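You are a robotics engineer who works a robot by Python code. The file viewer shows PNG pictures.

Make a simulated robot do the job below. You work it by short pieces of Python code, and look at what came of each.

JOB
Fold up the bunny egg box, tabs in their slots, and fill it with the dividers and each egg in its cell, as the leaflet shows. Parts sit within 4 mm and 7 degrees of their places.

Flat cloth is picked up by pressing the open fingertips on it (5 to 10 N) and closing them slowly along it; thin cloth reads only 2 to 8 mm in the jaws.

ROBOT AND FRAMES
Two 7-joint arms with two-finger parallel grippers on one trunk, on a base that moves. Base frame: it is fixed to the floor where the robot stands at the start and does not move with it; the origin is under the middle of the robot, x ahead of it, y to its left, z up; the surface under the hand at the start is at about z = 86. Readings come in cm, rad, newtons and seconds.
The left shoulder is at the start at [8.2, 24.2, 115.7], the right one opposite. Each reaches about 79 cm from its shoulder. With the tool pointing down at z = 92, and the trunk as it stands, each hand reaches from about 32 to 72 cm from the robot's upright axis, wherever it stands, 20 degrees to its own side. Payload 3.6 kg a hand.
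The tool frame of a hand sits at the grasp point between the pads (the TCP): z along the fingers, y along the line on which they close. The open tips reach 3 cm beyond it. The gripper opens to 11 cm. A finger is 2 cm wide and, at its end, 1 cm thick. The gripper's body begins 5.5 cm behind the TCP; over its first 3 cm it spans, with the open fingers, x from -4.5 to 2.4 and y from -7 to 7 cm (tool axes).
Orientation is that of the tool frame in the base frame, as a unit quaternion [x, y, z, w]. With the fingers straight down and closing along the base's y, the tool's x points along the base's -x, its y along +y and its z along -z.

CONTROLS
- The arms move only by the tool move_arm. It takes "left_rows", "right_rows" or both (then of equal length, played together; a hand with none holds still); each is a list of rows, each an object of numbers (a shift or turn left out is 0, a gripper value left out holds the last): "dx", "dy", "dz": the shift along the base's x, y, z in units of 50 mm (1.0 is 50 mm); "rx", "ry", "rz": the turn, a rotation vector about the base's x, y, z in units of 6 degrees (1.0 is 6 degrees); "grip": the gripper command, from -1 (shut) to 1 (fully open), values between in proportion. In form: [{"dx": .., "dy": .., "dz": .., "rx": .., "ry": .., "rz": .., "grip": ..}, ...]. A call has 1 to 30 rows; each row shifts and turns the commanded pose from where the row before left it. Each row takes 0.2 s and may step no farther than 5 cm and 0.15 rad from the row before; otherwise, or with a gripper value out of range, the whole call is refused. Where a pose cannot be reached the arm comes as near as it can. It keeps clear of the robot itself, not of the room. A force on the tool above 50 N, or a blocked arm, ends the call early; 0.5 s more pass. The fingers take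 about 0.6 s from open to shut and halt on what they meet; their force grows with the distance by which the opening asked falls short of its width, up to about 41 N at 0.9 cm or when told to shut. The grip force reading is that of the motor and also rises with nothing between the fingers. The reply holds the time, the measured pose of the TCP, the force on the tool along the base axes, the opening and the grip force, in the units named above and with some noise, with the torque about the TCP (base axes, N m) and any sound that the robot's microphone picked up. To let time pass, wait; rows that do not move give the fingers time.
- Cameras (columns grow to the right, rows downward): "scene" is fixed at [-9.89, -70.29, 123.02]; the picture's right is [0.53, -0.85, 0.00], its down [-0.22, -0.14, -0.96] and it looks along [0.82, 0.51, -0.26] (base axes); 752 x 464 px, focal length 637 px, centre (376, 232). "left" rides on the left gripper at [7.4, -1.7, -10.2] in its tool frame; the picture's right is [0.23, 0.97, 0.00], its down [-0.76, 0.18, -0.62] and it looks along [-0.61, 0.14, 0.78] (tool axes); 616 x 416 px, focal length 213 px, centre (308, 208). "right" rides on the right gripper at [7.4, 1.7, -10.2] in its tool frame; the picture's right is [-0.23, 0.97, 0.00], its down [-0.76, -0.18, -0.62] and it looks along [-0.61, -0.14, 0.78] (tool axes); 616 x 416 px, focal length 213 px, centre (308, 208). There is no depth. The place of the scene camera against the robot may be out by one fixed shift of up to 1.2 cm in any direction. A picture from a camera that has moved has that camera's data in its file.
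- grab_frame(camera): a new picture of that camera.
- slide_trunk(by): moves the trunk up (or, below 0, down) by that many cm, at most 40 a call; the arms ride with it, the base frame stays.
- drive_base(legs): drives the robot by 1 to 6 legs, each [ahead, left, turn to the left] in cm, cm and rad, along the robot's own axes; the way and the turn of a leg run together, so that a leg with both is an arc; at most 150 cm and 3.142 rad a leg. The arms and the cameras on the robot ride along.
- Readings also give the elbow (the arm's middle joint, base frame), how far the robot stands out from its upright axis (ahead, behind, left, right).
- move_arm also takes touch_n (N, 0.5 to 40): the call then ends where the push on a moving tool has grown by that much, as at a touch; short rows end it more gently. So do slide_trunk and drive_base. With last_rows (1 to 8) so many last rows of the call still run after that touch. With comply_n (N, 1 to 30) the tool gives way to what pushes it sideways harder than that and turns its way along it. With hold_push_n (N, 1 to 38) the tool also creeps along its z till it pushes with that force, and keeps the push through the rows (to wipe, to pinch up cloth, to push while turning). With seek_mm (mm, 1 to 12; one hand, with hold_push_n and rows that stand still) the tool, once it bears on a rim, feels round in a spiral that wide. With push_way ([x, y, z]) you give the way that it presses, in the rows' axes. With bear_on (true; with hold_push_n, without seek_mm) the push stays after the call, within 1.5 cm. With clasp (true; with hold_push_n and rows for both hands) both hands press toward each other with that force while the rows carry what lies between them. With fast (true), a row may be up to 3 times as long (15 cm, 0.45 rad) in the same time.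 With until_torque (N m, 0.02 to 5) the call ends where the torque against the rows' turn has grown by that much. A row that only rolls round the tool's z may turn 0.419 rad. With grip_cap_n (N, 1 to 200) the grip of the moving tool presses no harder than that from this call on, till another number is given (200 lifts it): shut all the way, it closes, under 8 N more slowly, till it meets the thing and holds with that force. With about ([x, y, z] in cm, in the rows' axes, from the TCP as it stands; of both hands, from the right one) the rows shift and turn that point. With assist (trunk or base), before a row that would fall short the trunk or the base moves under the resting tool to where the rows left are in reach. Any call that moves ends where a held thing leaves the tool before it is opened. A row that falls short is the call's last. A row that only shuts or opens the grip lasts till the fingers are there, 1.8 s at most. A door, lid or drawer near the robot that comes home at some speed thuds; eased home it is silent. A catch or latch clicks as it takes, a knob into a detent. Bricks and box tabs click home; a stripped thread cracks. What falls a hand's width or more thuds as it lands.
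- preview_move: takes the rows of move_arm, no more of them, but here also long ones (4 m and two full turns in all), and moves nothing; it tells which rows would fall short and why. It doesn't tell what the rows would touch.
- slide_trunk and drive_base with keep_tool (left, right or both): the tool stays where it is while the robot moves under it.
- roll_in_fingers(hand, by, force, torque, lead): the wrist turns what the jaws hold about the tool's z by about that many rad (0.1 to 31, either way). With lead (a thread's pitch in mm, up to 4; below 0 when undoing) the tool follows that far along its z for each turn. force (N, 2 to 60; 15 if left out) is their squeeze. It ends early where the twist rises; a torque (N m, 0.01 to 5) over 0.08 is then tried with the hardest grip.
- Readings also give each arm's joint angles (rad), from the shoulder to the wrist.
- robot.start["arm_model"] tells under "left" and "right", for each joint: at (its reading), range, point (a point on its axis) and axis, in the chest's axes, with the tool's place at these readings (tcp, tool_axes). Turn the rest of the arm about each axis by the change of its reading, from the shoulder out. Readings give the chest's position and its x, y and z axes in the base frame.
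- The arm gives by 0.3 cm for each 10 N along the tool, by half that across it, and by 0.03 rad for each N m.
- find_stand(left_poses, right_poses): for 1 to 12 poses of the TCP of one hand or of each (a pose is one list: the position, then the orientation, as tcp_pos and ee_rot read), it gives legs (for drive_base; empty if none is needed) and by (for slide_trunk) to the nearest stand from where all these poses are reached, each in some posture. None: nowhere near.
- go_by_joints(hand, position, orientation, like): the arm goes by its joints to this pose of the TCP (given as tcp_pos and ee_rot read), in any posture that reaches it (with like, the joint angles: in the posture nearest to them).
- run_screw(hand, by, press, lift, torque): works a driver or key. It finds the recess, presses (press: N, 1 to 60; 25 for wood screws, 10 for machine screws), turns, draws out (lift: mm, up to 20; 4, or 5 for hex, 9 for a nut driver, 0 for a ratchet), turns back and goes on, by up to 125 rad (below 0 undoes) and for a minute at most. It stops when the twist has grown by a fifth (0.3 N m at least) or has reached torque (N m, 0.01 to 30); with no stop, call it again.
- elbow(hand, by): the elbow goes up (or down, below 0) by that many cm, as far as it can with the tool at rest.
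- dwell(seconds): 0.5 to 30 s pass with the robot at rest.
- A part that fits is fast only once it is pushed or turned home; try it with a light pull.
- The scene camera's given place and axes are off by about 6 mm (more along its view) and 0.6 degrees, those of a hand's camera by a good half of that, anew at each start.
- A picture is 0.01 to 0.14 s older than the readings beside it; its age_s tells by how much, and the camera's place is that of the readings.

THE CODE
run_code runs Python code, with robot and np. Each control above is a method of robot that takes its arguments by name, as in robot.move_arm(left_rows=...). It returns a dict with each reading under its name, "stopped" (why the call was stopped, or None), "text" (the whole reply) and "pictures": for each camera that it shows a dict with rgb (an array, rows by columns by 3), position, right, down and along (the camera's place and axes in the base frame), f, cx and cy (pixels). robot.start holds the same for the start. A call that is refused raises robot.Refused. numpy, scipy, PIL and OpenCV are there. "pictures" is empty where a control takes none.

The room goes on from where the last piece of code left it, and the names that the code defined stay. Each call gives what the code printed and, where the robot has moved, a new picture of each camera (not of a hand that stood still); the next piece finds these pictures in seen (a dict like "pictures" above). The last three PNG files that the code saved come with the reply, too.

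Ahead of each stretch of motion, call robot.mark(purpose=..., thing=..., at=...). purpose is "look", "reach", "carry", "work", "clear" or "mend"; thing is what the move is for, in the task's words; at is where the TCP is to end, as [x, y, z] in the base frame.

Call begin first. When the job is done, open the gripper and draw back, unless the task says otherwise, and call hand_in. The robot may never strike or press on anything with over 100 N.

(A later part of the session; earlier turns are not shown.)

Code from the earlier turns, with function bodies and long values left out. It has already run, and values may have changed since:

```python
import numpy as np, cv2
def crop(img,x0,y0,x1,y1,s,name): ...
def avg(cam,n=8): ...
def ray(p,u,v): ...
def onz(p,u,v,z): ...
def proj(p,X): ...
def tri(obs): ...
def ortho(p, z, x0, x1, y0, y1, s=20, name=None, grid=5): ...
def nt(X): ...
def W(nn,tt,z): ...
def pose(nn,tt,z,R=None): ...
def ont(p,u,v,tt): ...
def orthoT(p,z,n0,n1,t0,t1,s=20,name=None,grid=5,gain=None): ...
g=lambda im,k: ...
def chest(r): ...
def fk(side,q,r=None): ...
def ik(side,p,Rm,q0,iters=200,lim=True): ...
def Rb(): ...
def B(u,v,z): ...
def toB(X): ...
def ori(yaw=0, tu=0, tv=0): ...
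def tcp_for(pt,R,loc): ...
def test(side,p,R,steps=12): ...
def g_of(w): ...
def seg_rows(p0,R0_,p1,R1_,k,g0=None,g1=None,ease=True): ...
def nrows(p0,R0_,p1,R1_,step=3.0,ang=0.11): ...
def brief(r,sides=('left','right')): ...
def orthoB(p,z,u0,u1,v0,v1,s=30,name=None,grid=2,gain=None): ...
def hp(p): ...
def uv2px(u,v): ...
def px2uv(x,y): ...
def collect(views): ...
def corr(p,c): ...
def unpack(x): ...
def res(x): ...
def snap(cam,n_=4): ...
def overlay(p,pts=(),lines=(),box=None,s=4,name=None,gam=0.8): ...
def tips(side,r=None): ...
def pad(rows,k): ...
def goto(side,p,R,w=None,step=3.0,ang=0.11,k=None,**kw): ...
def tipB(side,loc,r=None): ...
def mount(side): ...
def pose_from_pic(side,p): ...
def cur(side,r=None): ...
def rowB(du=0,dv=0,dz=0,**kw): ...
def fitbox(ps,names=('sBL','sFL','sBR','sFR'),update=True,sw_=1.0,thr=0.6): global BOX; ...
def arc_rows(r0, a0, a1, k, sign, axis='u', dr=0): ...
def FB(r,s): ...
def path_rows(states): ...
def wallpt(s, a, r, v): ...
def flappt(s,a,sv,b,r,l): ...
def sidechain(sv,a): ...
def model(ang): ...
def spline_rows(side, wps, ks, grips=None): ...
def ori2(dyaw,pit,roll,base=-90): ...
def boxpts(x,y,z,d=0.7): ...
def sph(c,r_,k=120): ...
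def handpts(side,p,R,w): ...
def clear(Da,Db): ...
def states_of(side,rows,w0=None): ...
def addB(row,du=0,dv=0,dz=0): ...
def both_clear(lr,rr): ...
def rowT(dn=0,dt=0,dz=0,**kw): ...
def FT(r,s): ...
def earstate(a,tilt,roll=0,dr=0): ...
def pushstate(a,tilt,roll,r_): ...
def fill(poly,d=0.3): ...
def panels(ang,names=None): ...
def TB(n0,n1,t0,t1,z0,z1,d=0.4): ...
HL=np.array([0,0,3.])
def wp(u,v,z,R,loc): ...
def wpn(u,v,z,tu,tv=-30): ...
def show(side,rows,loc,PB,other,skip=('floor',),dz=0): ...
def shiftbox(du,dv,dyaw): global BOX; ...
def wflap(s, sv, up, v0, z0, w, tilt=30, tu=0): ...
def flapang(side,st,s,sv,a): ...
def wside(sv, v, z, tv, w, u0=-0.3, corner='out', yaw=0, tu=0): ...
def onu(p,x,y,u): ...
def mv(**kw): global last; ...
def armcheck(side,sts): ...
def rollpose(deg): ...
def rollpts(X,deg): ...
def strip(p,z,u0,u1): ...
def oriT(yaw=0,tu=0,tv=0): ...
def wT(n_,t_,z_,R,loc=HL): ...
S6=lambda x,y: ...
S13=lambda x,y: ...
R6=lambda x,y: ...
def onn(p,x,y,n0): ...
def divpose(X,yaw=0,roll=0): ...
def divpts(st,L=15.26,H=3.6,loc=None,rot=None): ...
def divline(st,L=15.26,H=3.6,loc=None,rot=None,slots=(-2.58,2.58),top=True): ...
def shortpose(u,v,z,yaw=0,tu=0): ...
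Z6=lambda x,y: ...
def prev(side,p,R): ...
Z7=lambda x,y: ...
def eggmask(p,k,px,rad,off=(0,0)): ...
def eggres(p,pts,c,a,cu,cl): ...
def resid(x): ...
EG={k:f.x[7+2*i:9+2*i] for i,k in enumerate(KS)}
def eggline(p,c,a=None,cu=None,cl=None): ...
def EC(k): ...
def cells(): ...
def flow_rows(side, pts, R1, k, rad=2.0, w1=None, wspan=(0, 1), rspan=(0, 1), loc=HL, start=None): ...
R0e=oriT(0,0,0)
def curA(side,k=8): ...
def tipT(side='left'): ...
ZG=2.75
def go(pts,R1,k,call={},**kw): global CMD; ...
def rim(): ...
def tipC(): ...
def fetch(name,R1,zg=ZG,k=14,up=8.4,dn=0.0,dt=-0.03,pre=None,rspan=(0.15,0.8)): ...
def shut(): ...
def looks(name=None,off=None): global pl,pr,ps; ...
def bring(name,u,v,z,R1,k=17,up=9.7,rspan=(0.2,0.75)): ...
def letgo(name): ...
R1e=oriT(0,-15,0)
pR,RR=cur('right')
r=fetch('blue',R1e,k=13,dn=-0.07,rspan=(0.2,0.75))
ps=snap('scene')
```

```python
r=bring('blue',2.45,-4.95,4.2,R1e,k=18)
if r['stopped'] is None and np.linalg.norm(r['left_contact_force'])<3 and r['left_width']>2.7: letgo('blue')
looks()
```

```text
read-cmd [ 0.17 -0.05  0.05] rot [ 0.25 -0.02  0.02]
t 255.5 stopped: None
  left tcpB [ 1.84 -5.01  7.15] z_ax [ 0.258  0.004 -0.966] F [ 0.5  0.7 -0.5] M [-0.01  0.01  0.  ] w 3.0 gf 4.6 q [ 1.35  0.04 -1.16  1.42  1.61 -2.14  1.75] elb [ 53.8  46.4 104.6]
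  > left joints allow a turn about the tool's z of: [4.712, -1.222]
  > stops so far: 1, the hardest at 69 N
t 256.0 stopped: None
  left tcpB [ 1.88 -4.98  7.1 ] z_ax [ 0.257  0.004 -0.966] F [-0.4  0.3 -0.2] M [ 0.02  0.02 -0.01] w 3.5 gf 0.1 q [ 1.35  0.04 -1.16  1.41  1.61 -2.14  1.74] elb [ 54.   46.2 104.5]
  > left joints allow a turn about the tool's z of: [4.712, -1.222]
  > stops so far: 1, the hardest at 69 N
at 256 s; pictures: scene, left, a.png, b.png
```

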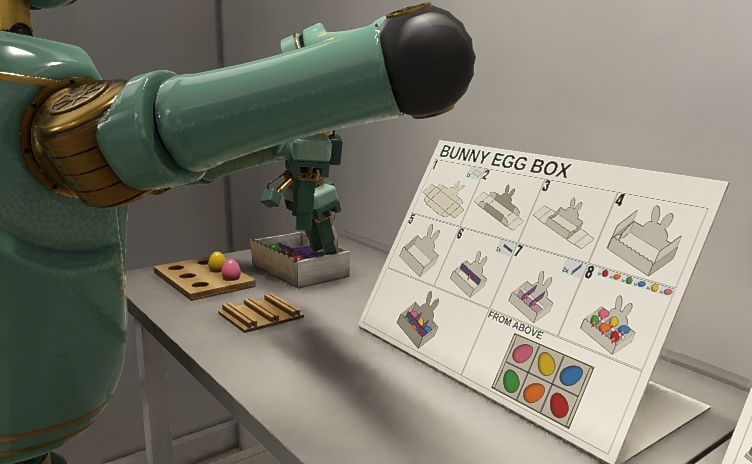

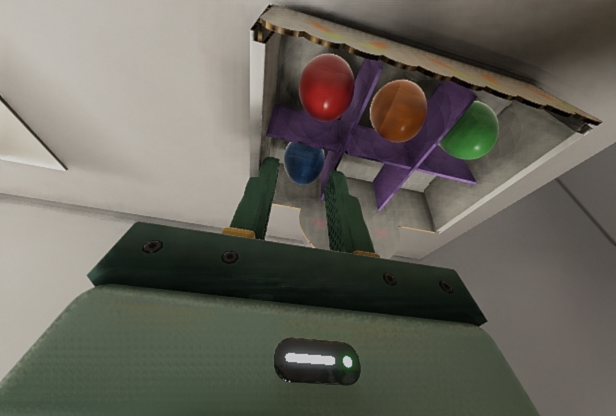

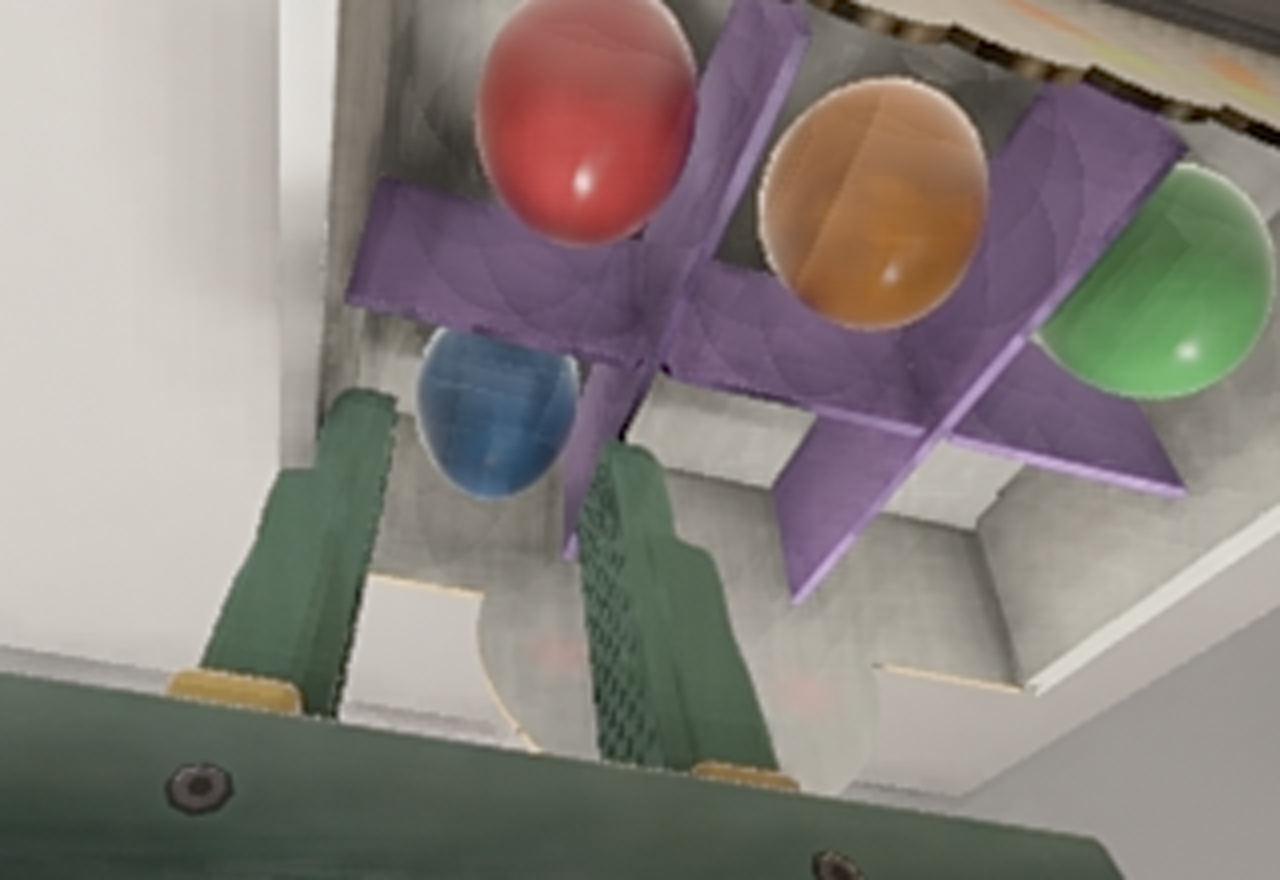

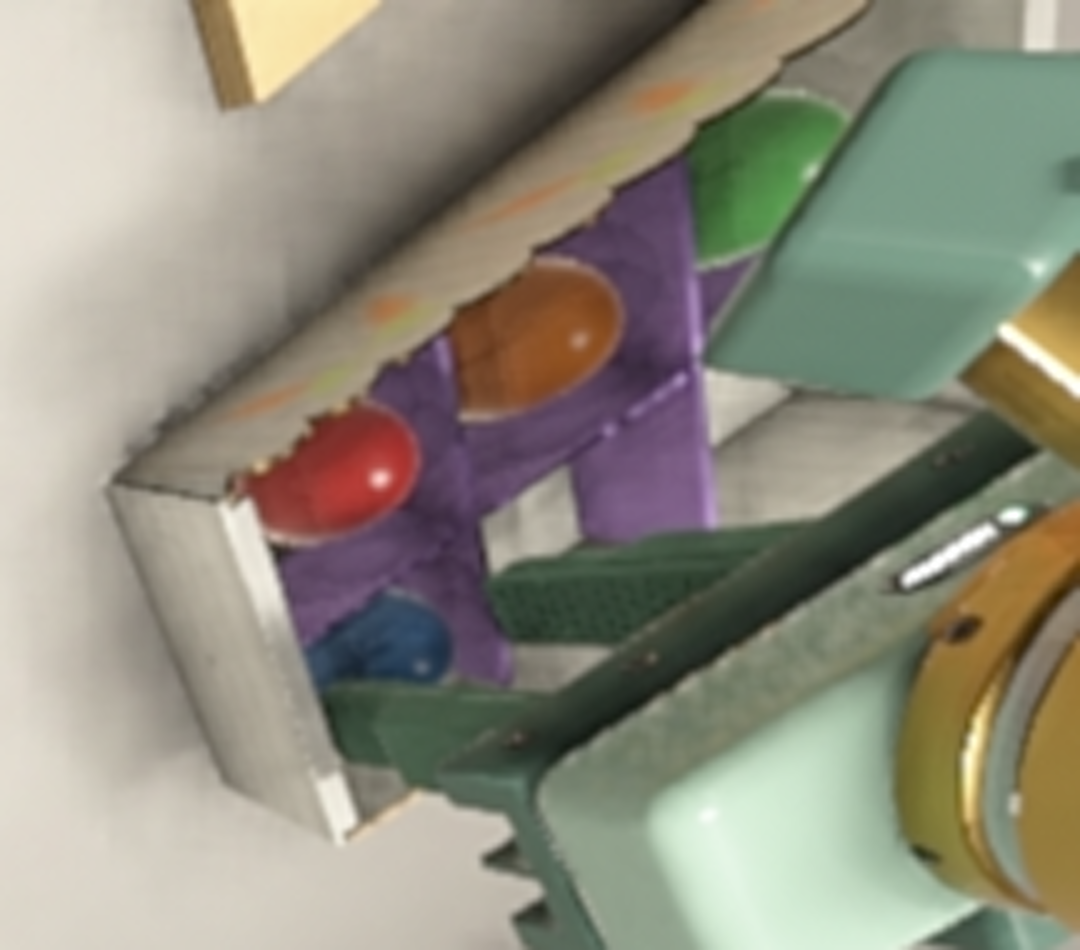

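```python
PV={'blue':snap('left',8)}
r=fetch('yellow',R1e,k=14,dn=-0.07)
if r['stopped'] is None and np.linalg.norm(r['left_contact_force'])<3: shut()
looks('yellow')
```

```text
read-cmd [ 0.05  0.06 -0.05] rot [ 0.03 -0.04  0.1 ]
t 259.2 stopped: None
  left tcpB [-14.49   5.51   5.6 ] z_ax [ 0.259  0.001 -0.966] F [-0.4  0.9 -0.2] M [-0.   -0.04 -0.04] w 4.12 gf 0.1 q [ 1.24  0.56 -1.27  2.26  1.8  -2.26  2.18] elb [ 46.9  60.8 103. ]
  > left joints allow a turn about the tool's z of: [5.411, -0.873]
  > stops so far: 1, the hardest at 69 N
t 260.3 stopped: None
  left tcpB [-14.47   5.51   5.61] z_ax [ 0.259  0.001 -0.966] F [ 0.  -0.3  1.2] M [ 0.03 -0.02 -0.01] w 3.0 gf 4.2 q [ 1.25  0.56 -1.27  2.26  1.8  -2.26  2.18] elb [ 46.9  60.8 103. ]
  > left joints allow a turn about the tool's z of: [5.411, -0.873]
  > stops so far: 1, the hardest at 69 N
at 260 s; pictures: scene, left, a.png, b.png
```

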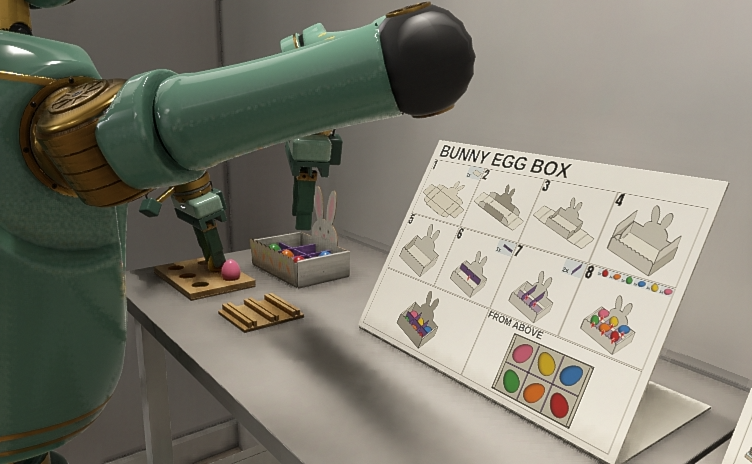

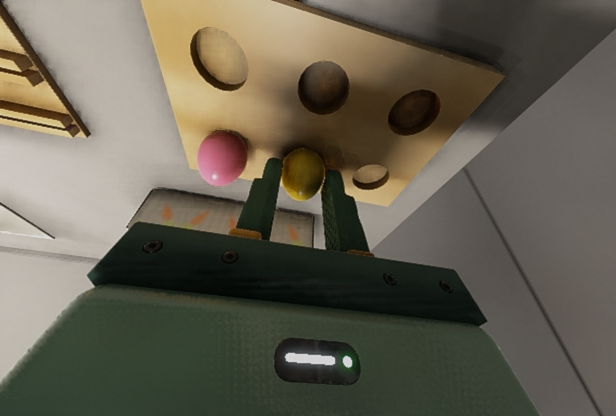

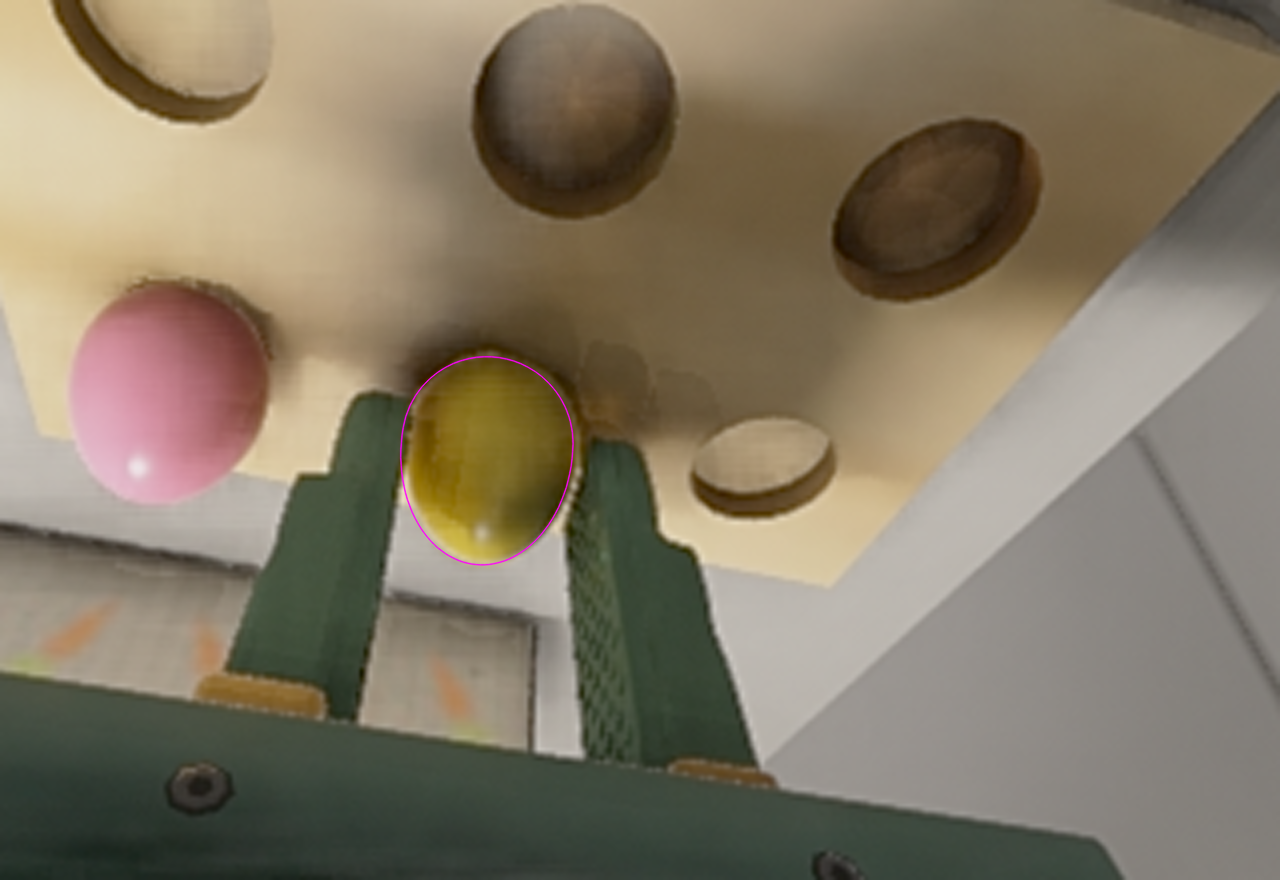

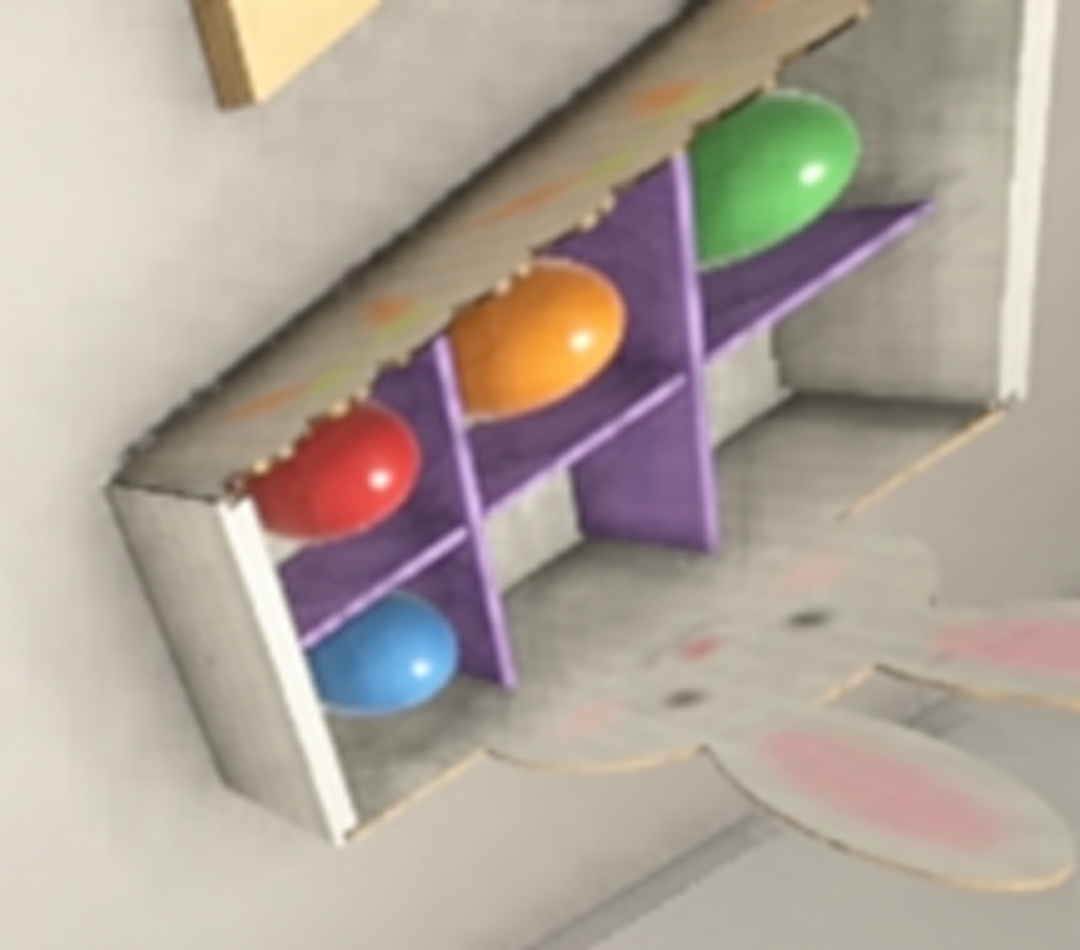

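```python
r=bring('yellow',2.42,-0.15,4.2,R1e,k=16)
if r['stopped'] is None and np.linalg.norm(r['left_contact_force'])<3 and r['left_width']>2.7: letgo('yellow')
looks(); PV['yellow']=snap('left',8)
```

```text
read-cmd [ 0.1  -0.05  0.01] rot [0.06 0.21 0.05]
t 264.0 stopped: None
  left tcpB [ 1.75 -0.2   7.11] z_ax [ 0.255 -0.    -0.967] F [ 0.1 -0.9  0.2] M [-0.   -0.02 -0.01] w 3.0 gf 4.7 q [ 1.31  0.16 -1.11  1.51  1.64 -2.17  1.71] elb [ 53.   50.2 103.8]
  > left joints allow a turn about the tool's z of: [4.712, -1.222]
  > stops so far: 1, the hardest at 69 N
t 264.6 stopped: None
  left tcpB [ 1.81 -0.17  7.08] z_ax [ 0.259 -0.    -0.966] F [ 0.7 -0.4  0. ] M [-0.02  0.    0.03] w 3.48 gf 0.1 q [ 1.31  0.17 -1.11  1.52  1.63 -2.17  1.71] elb [ 53.1  50.2 103.7]
  > left joints allow a turn about the tool's z of: [4.712, -1.222]
  > stops so far: 1, the hardest at 69 N
at 265 s; pictures: scene, left, a.png, b.png
```

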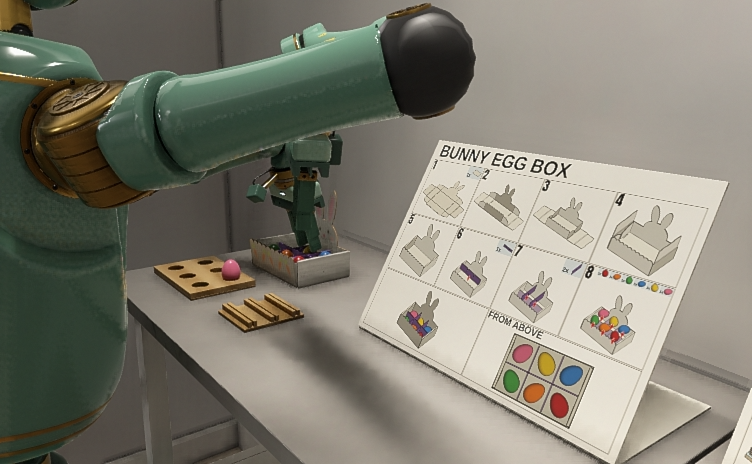

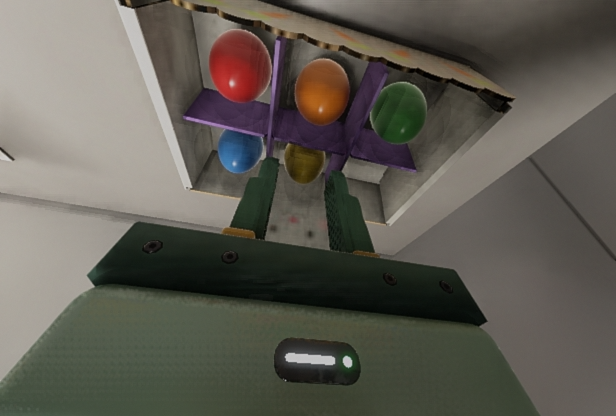

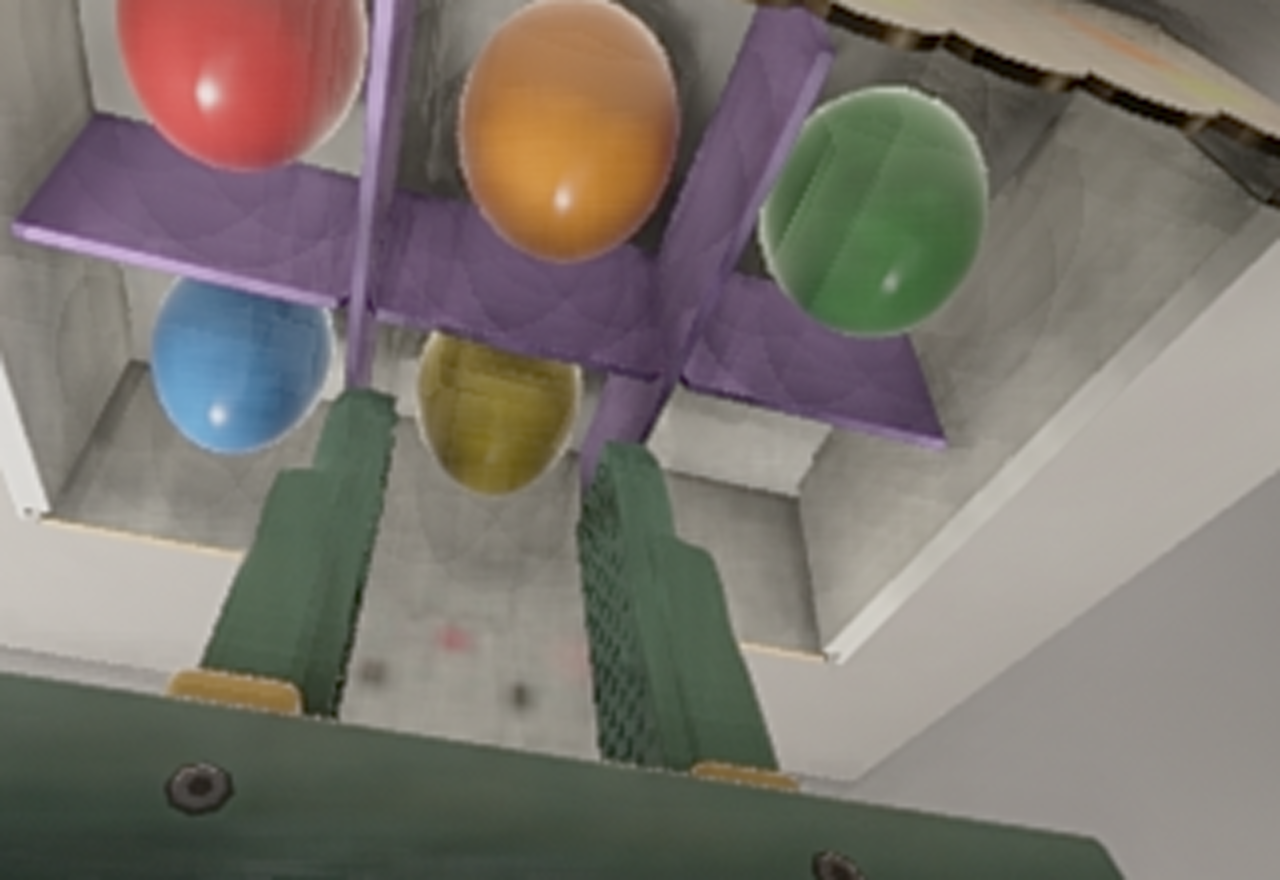

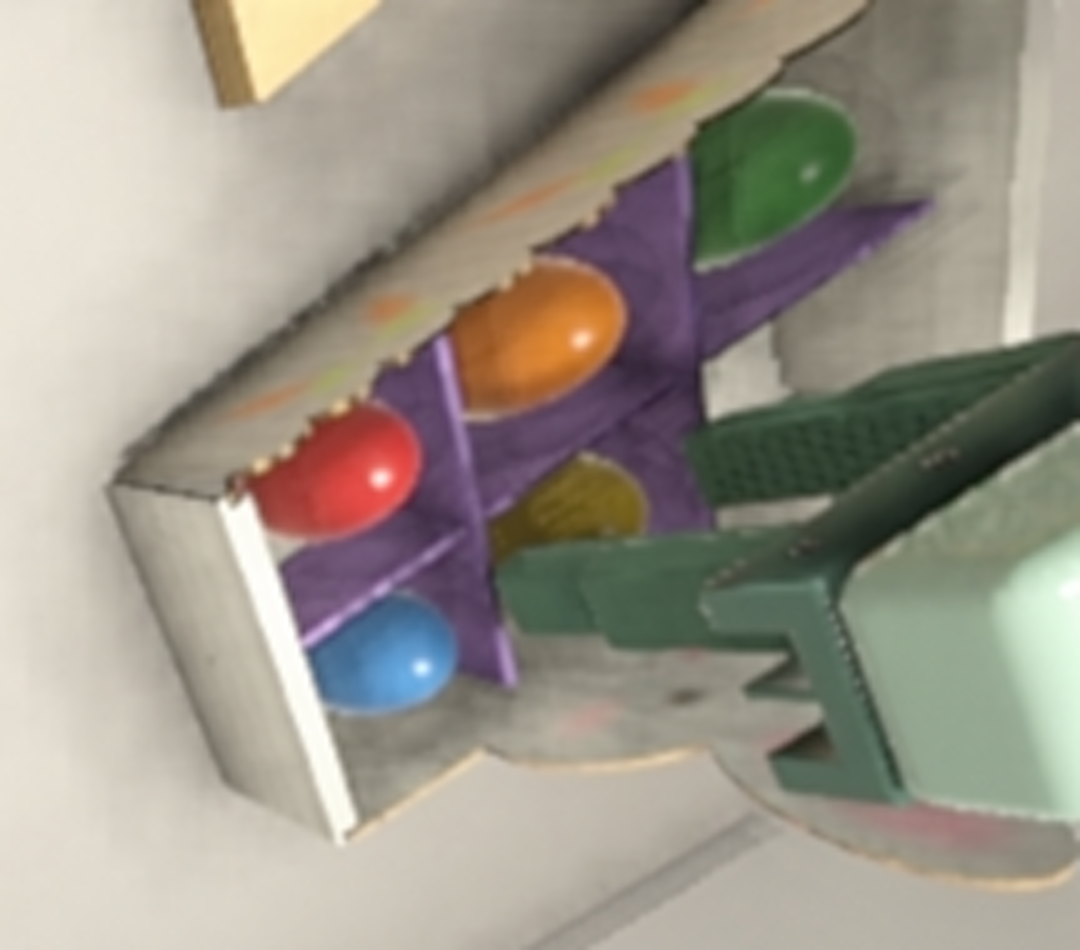

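```python
r=fetch('pink',R1e,k=13,dn=-0.07)
if r['stopped'] is None and np.linalg.norm(r['left_contact_force'])<3: shut()
looks('pink'); PV['pinkpick']=snap('left',8)
```

```text
read-cmd [0.   0.02 0.12] rot [-0.03  0.08 -0.04]
t 267.6 stopped: None
  left tcpB [-14.57  -0.11   5.77] z_ax [ 0.258 -0.001 -0.966] F [ 0.7  0.5 -0.3] M [ 0.01  0.   -0.01] w 4.19 gf 0.1 q [ 1.3   0.38 -1.36  2.18  1.82 -2.29  2.32] elb [ 50.4  56.  103.2]
  > left joints allow a turn about the tool's z of: [5.585, -0.698]
  > stops so far: 1, the hardest at 69 N
t 269.3 stopped: None
  left tcpB [-14.59  -0.13   5.81] z_ax [ 0.258 -0.    -0.966] F [-0.5 -0.6  0.5] M [-0.02  0.03 -0.04] w 2.99 gf 5.8 q [ 1.31  0.38 -1.36  2.19  1.82 -2.29  2.32] elb [ 50.3  56.  103.4]
  > left joints allow a turn about the tool's z of: [5.585, -0.698]
  > stops so far: 1, the hardest at 69 N
at 269 s; pictures: scene, left, a.png, b.png
```

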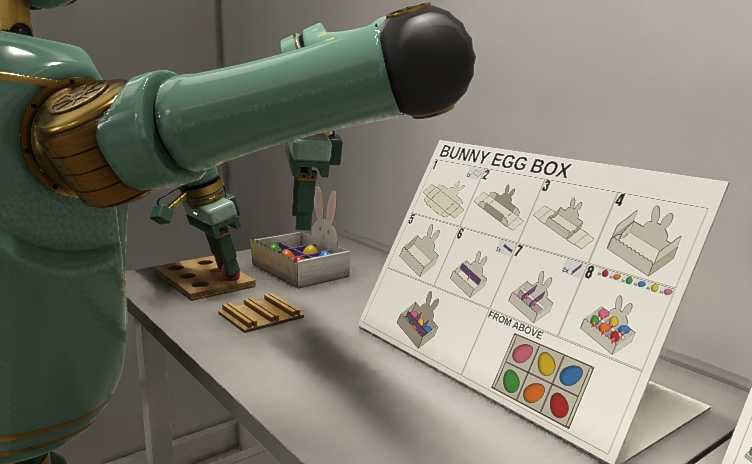

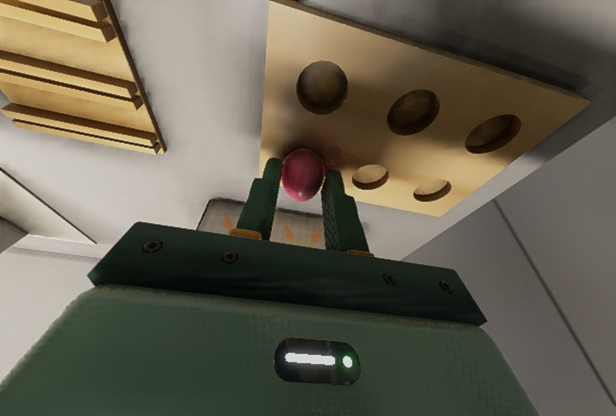

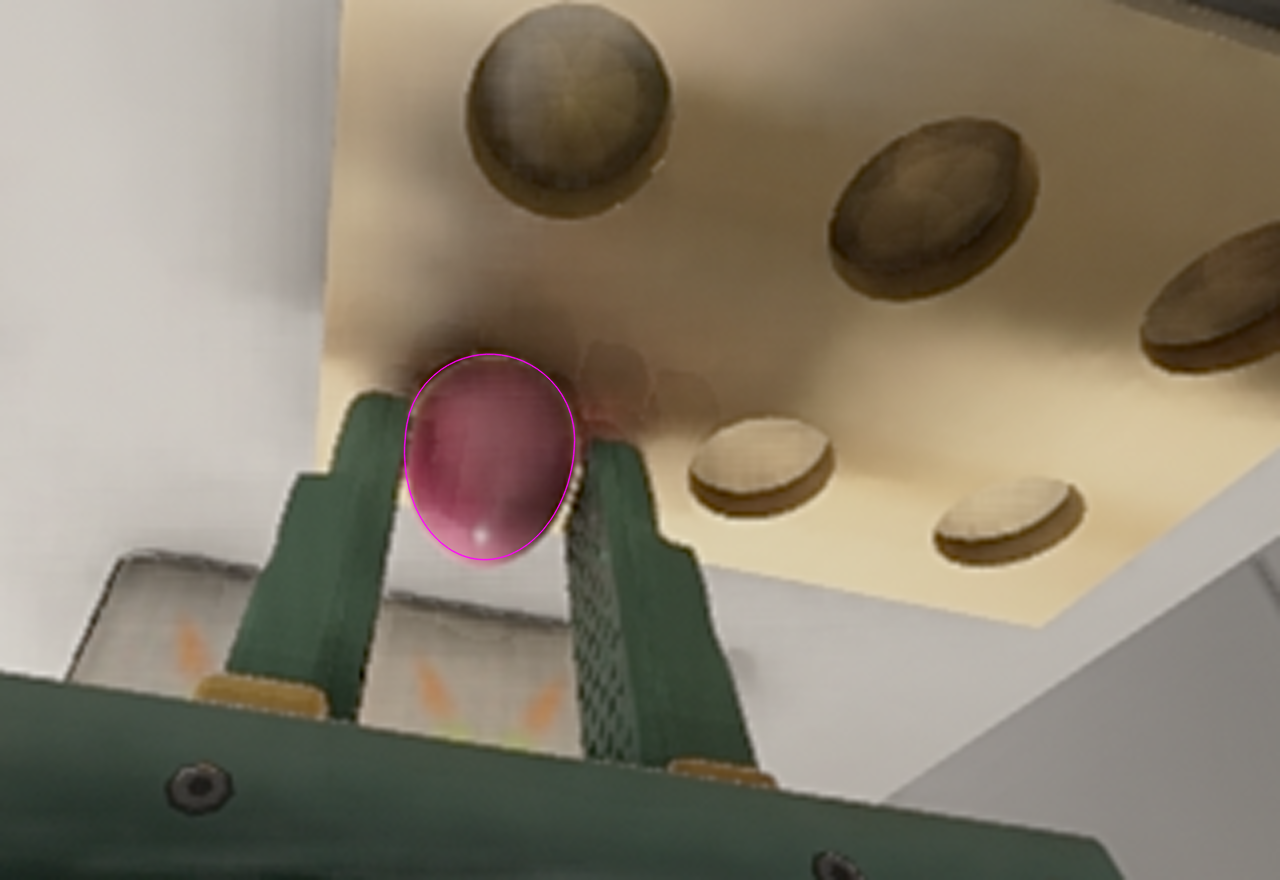

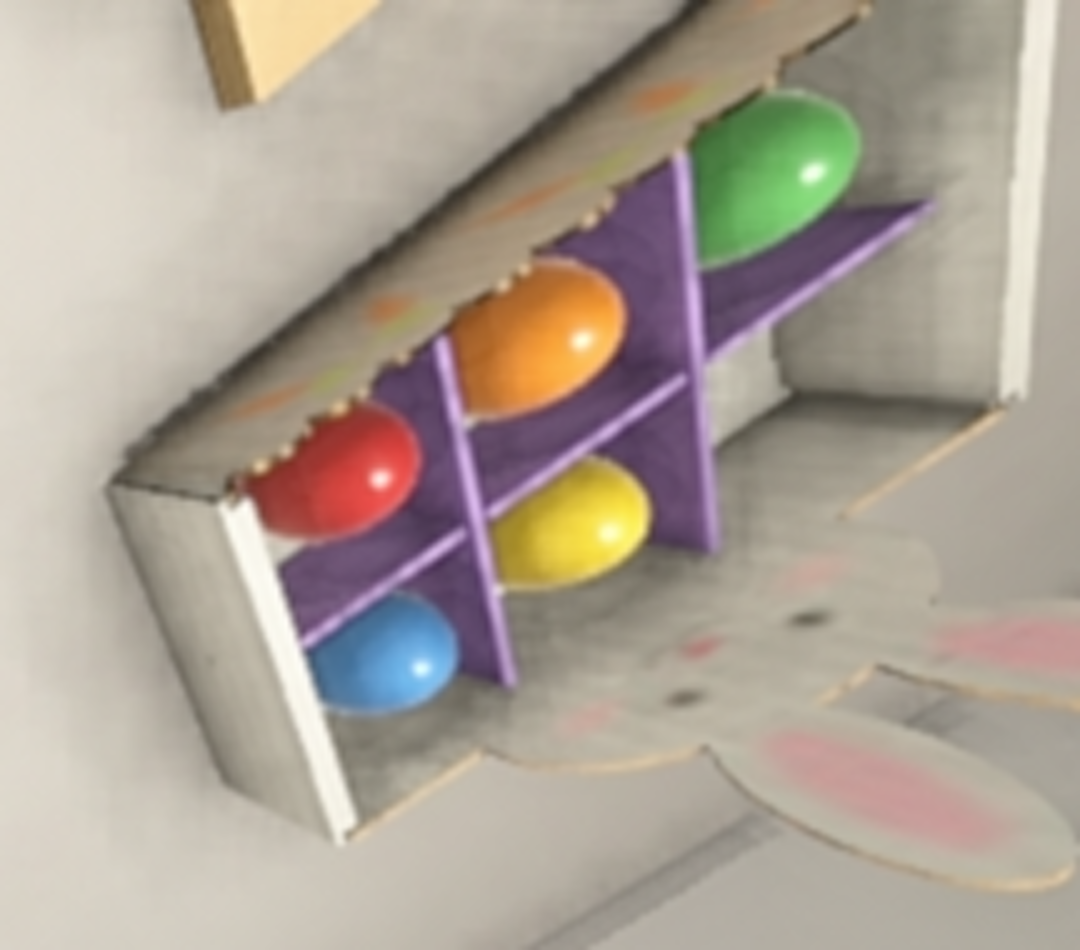

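```python
r=bring('pink',2.42,4.72,4.2,R1e,k=16)
if r['stopped'] is None and np.linalg.norm(r['left_contact_force'])<3 and r['left_width']>2.7: letgo('pink')
looks(); PV['pink']=snap('left',8)
overlay(PV['pink'],[],[],(0,0,420,260),3,'a.png',gam=.6)
```

```text
read-cmd [ 0.04 -0.05  0.08] rot [-0.01 -0.17 -0.03]
t 273.0 stopped: None
  left tcpB [1.67 4.67 7.17] z_ax [ 0.262  0.001 -0.965] F [-0.6 -0.6  0. ] M [-0.01  0.03  0.02] w 2.99 gf 5.2 q [ 1.26  0.27 -1.03  1.59  1.64 -2.21  1.65] elb [ 51.1  53.3 102.2]
  > left joints allow a turn about the tool's z of: [4.538, -1.396]
  > stops so far: 1, the hardest at 69 N
t 273.9 stopped: None
  left tcpB [1.64 4.67 7.16] z_ax [ 0.259 -0.001 -0.966] F [-0.2 -1.1 -0.1] M [ 0.02  0.02 -0.01] w 3.53 gf 0.1 q [ 1.26  0.27 -1.03  1.59  1.64 -2.21  1.65] elb [ 51.1  53.3 102.2]
  > left joints allow a turn about the tool's z of: [4.538, -1.396]
  > stops so far: 1, the hardest at 69 N
at 274 s; pictures: scene, left, b.png, a.png
```

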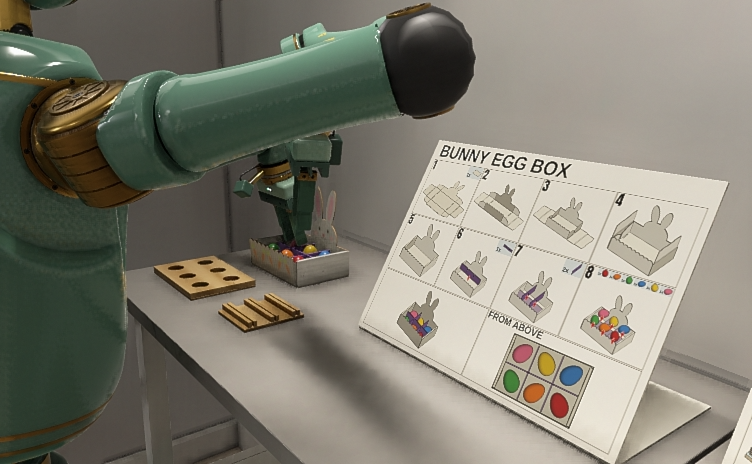

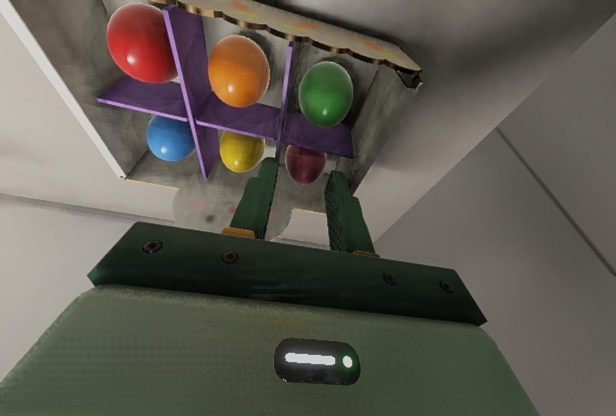

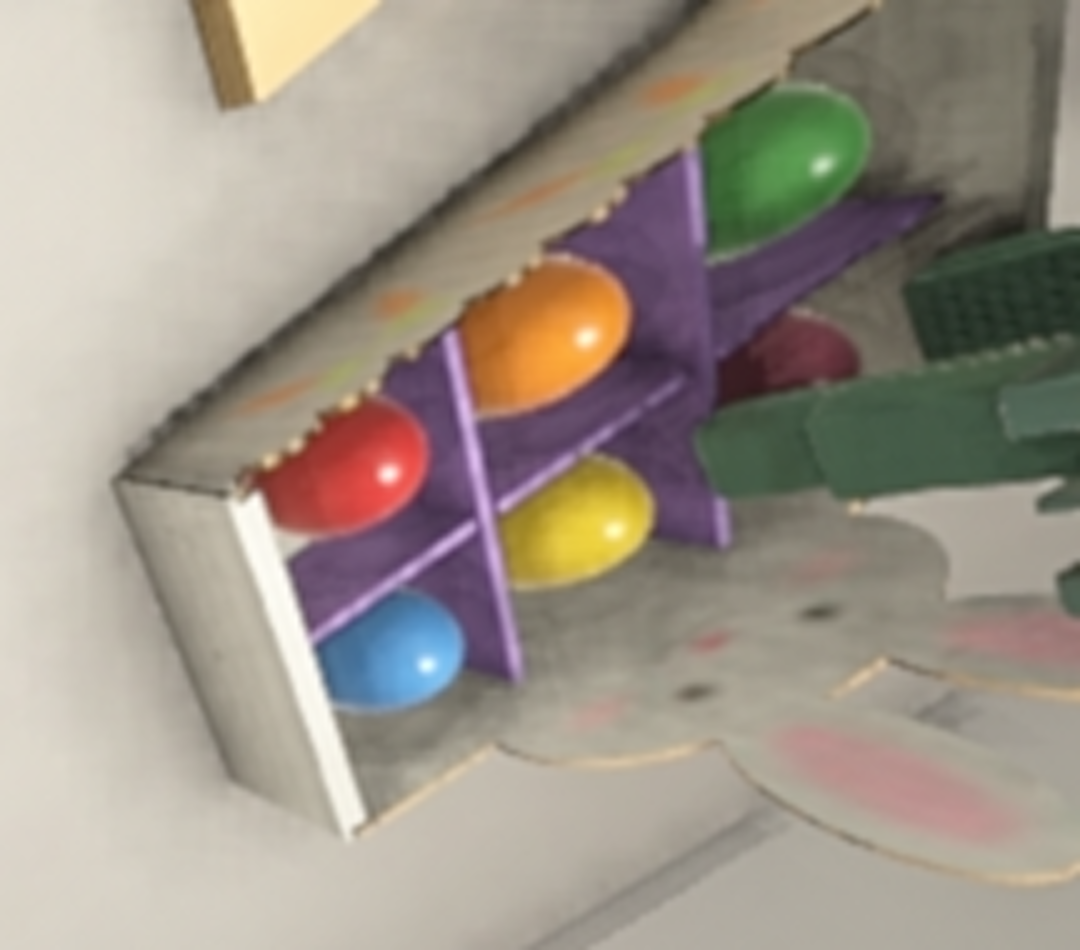

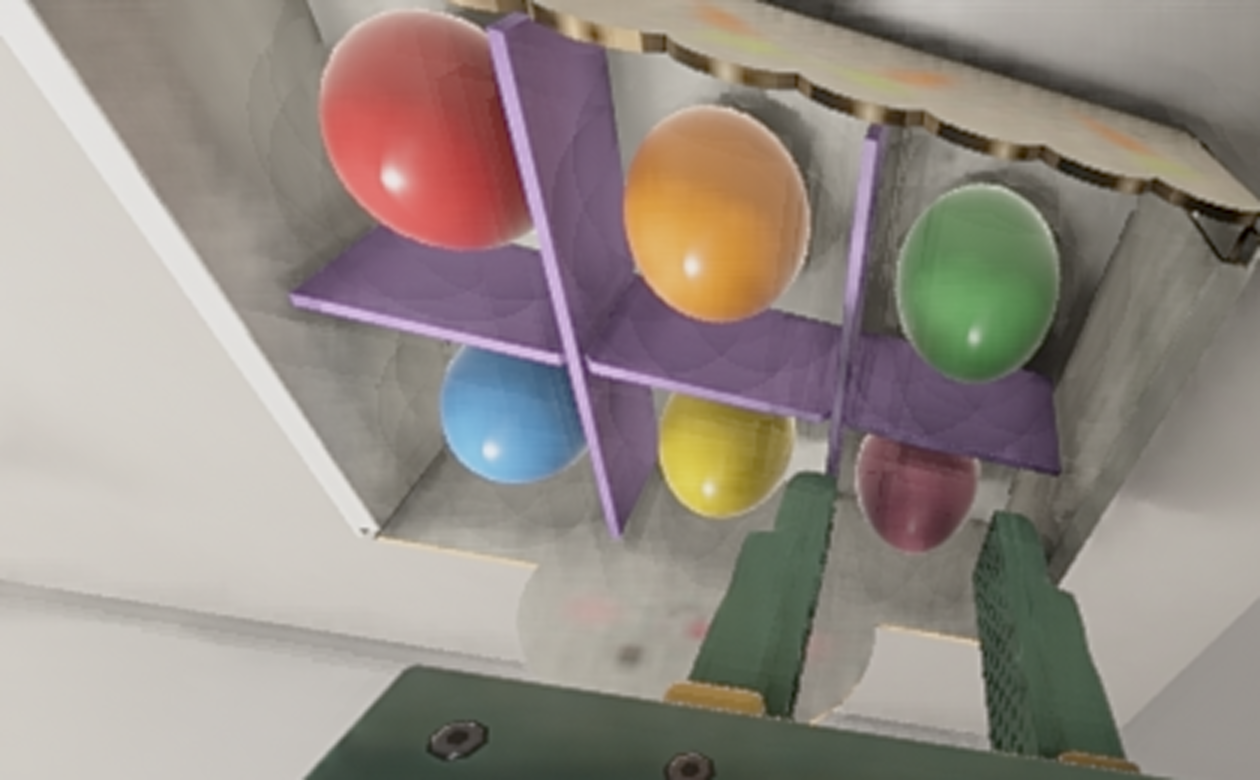

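```python
for k in PV: print(k,np.round(toB(np.array(PV[k]['position'])),2))
overlay(PV['blue'],[],[],(235,0,335,70),12,'a.png',gam=.55)
overlay(PV['pink'],[],[],(350,25,450,105),12,'b.png',gam=.55)
ps=snap('scene',10); overlay(ps,[],[],(240,225,360,295),11,'c.png',gam=.8)
```

```text
blue [-8.33 -6.41 15.12]
yellow [-8.42 -1.56 15.09]
pinkpick [-24.83  -1.51  13.83]
pink [-8.6   3.31 15.17]
at 274 s; pictures: a.png, b.png, c.png
```

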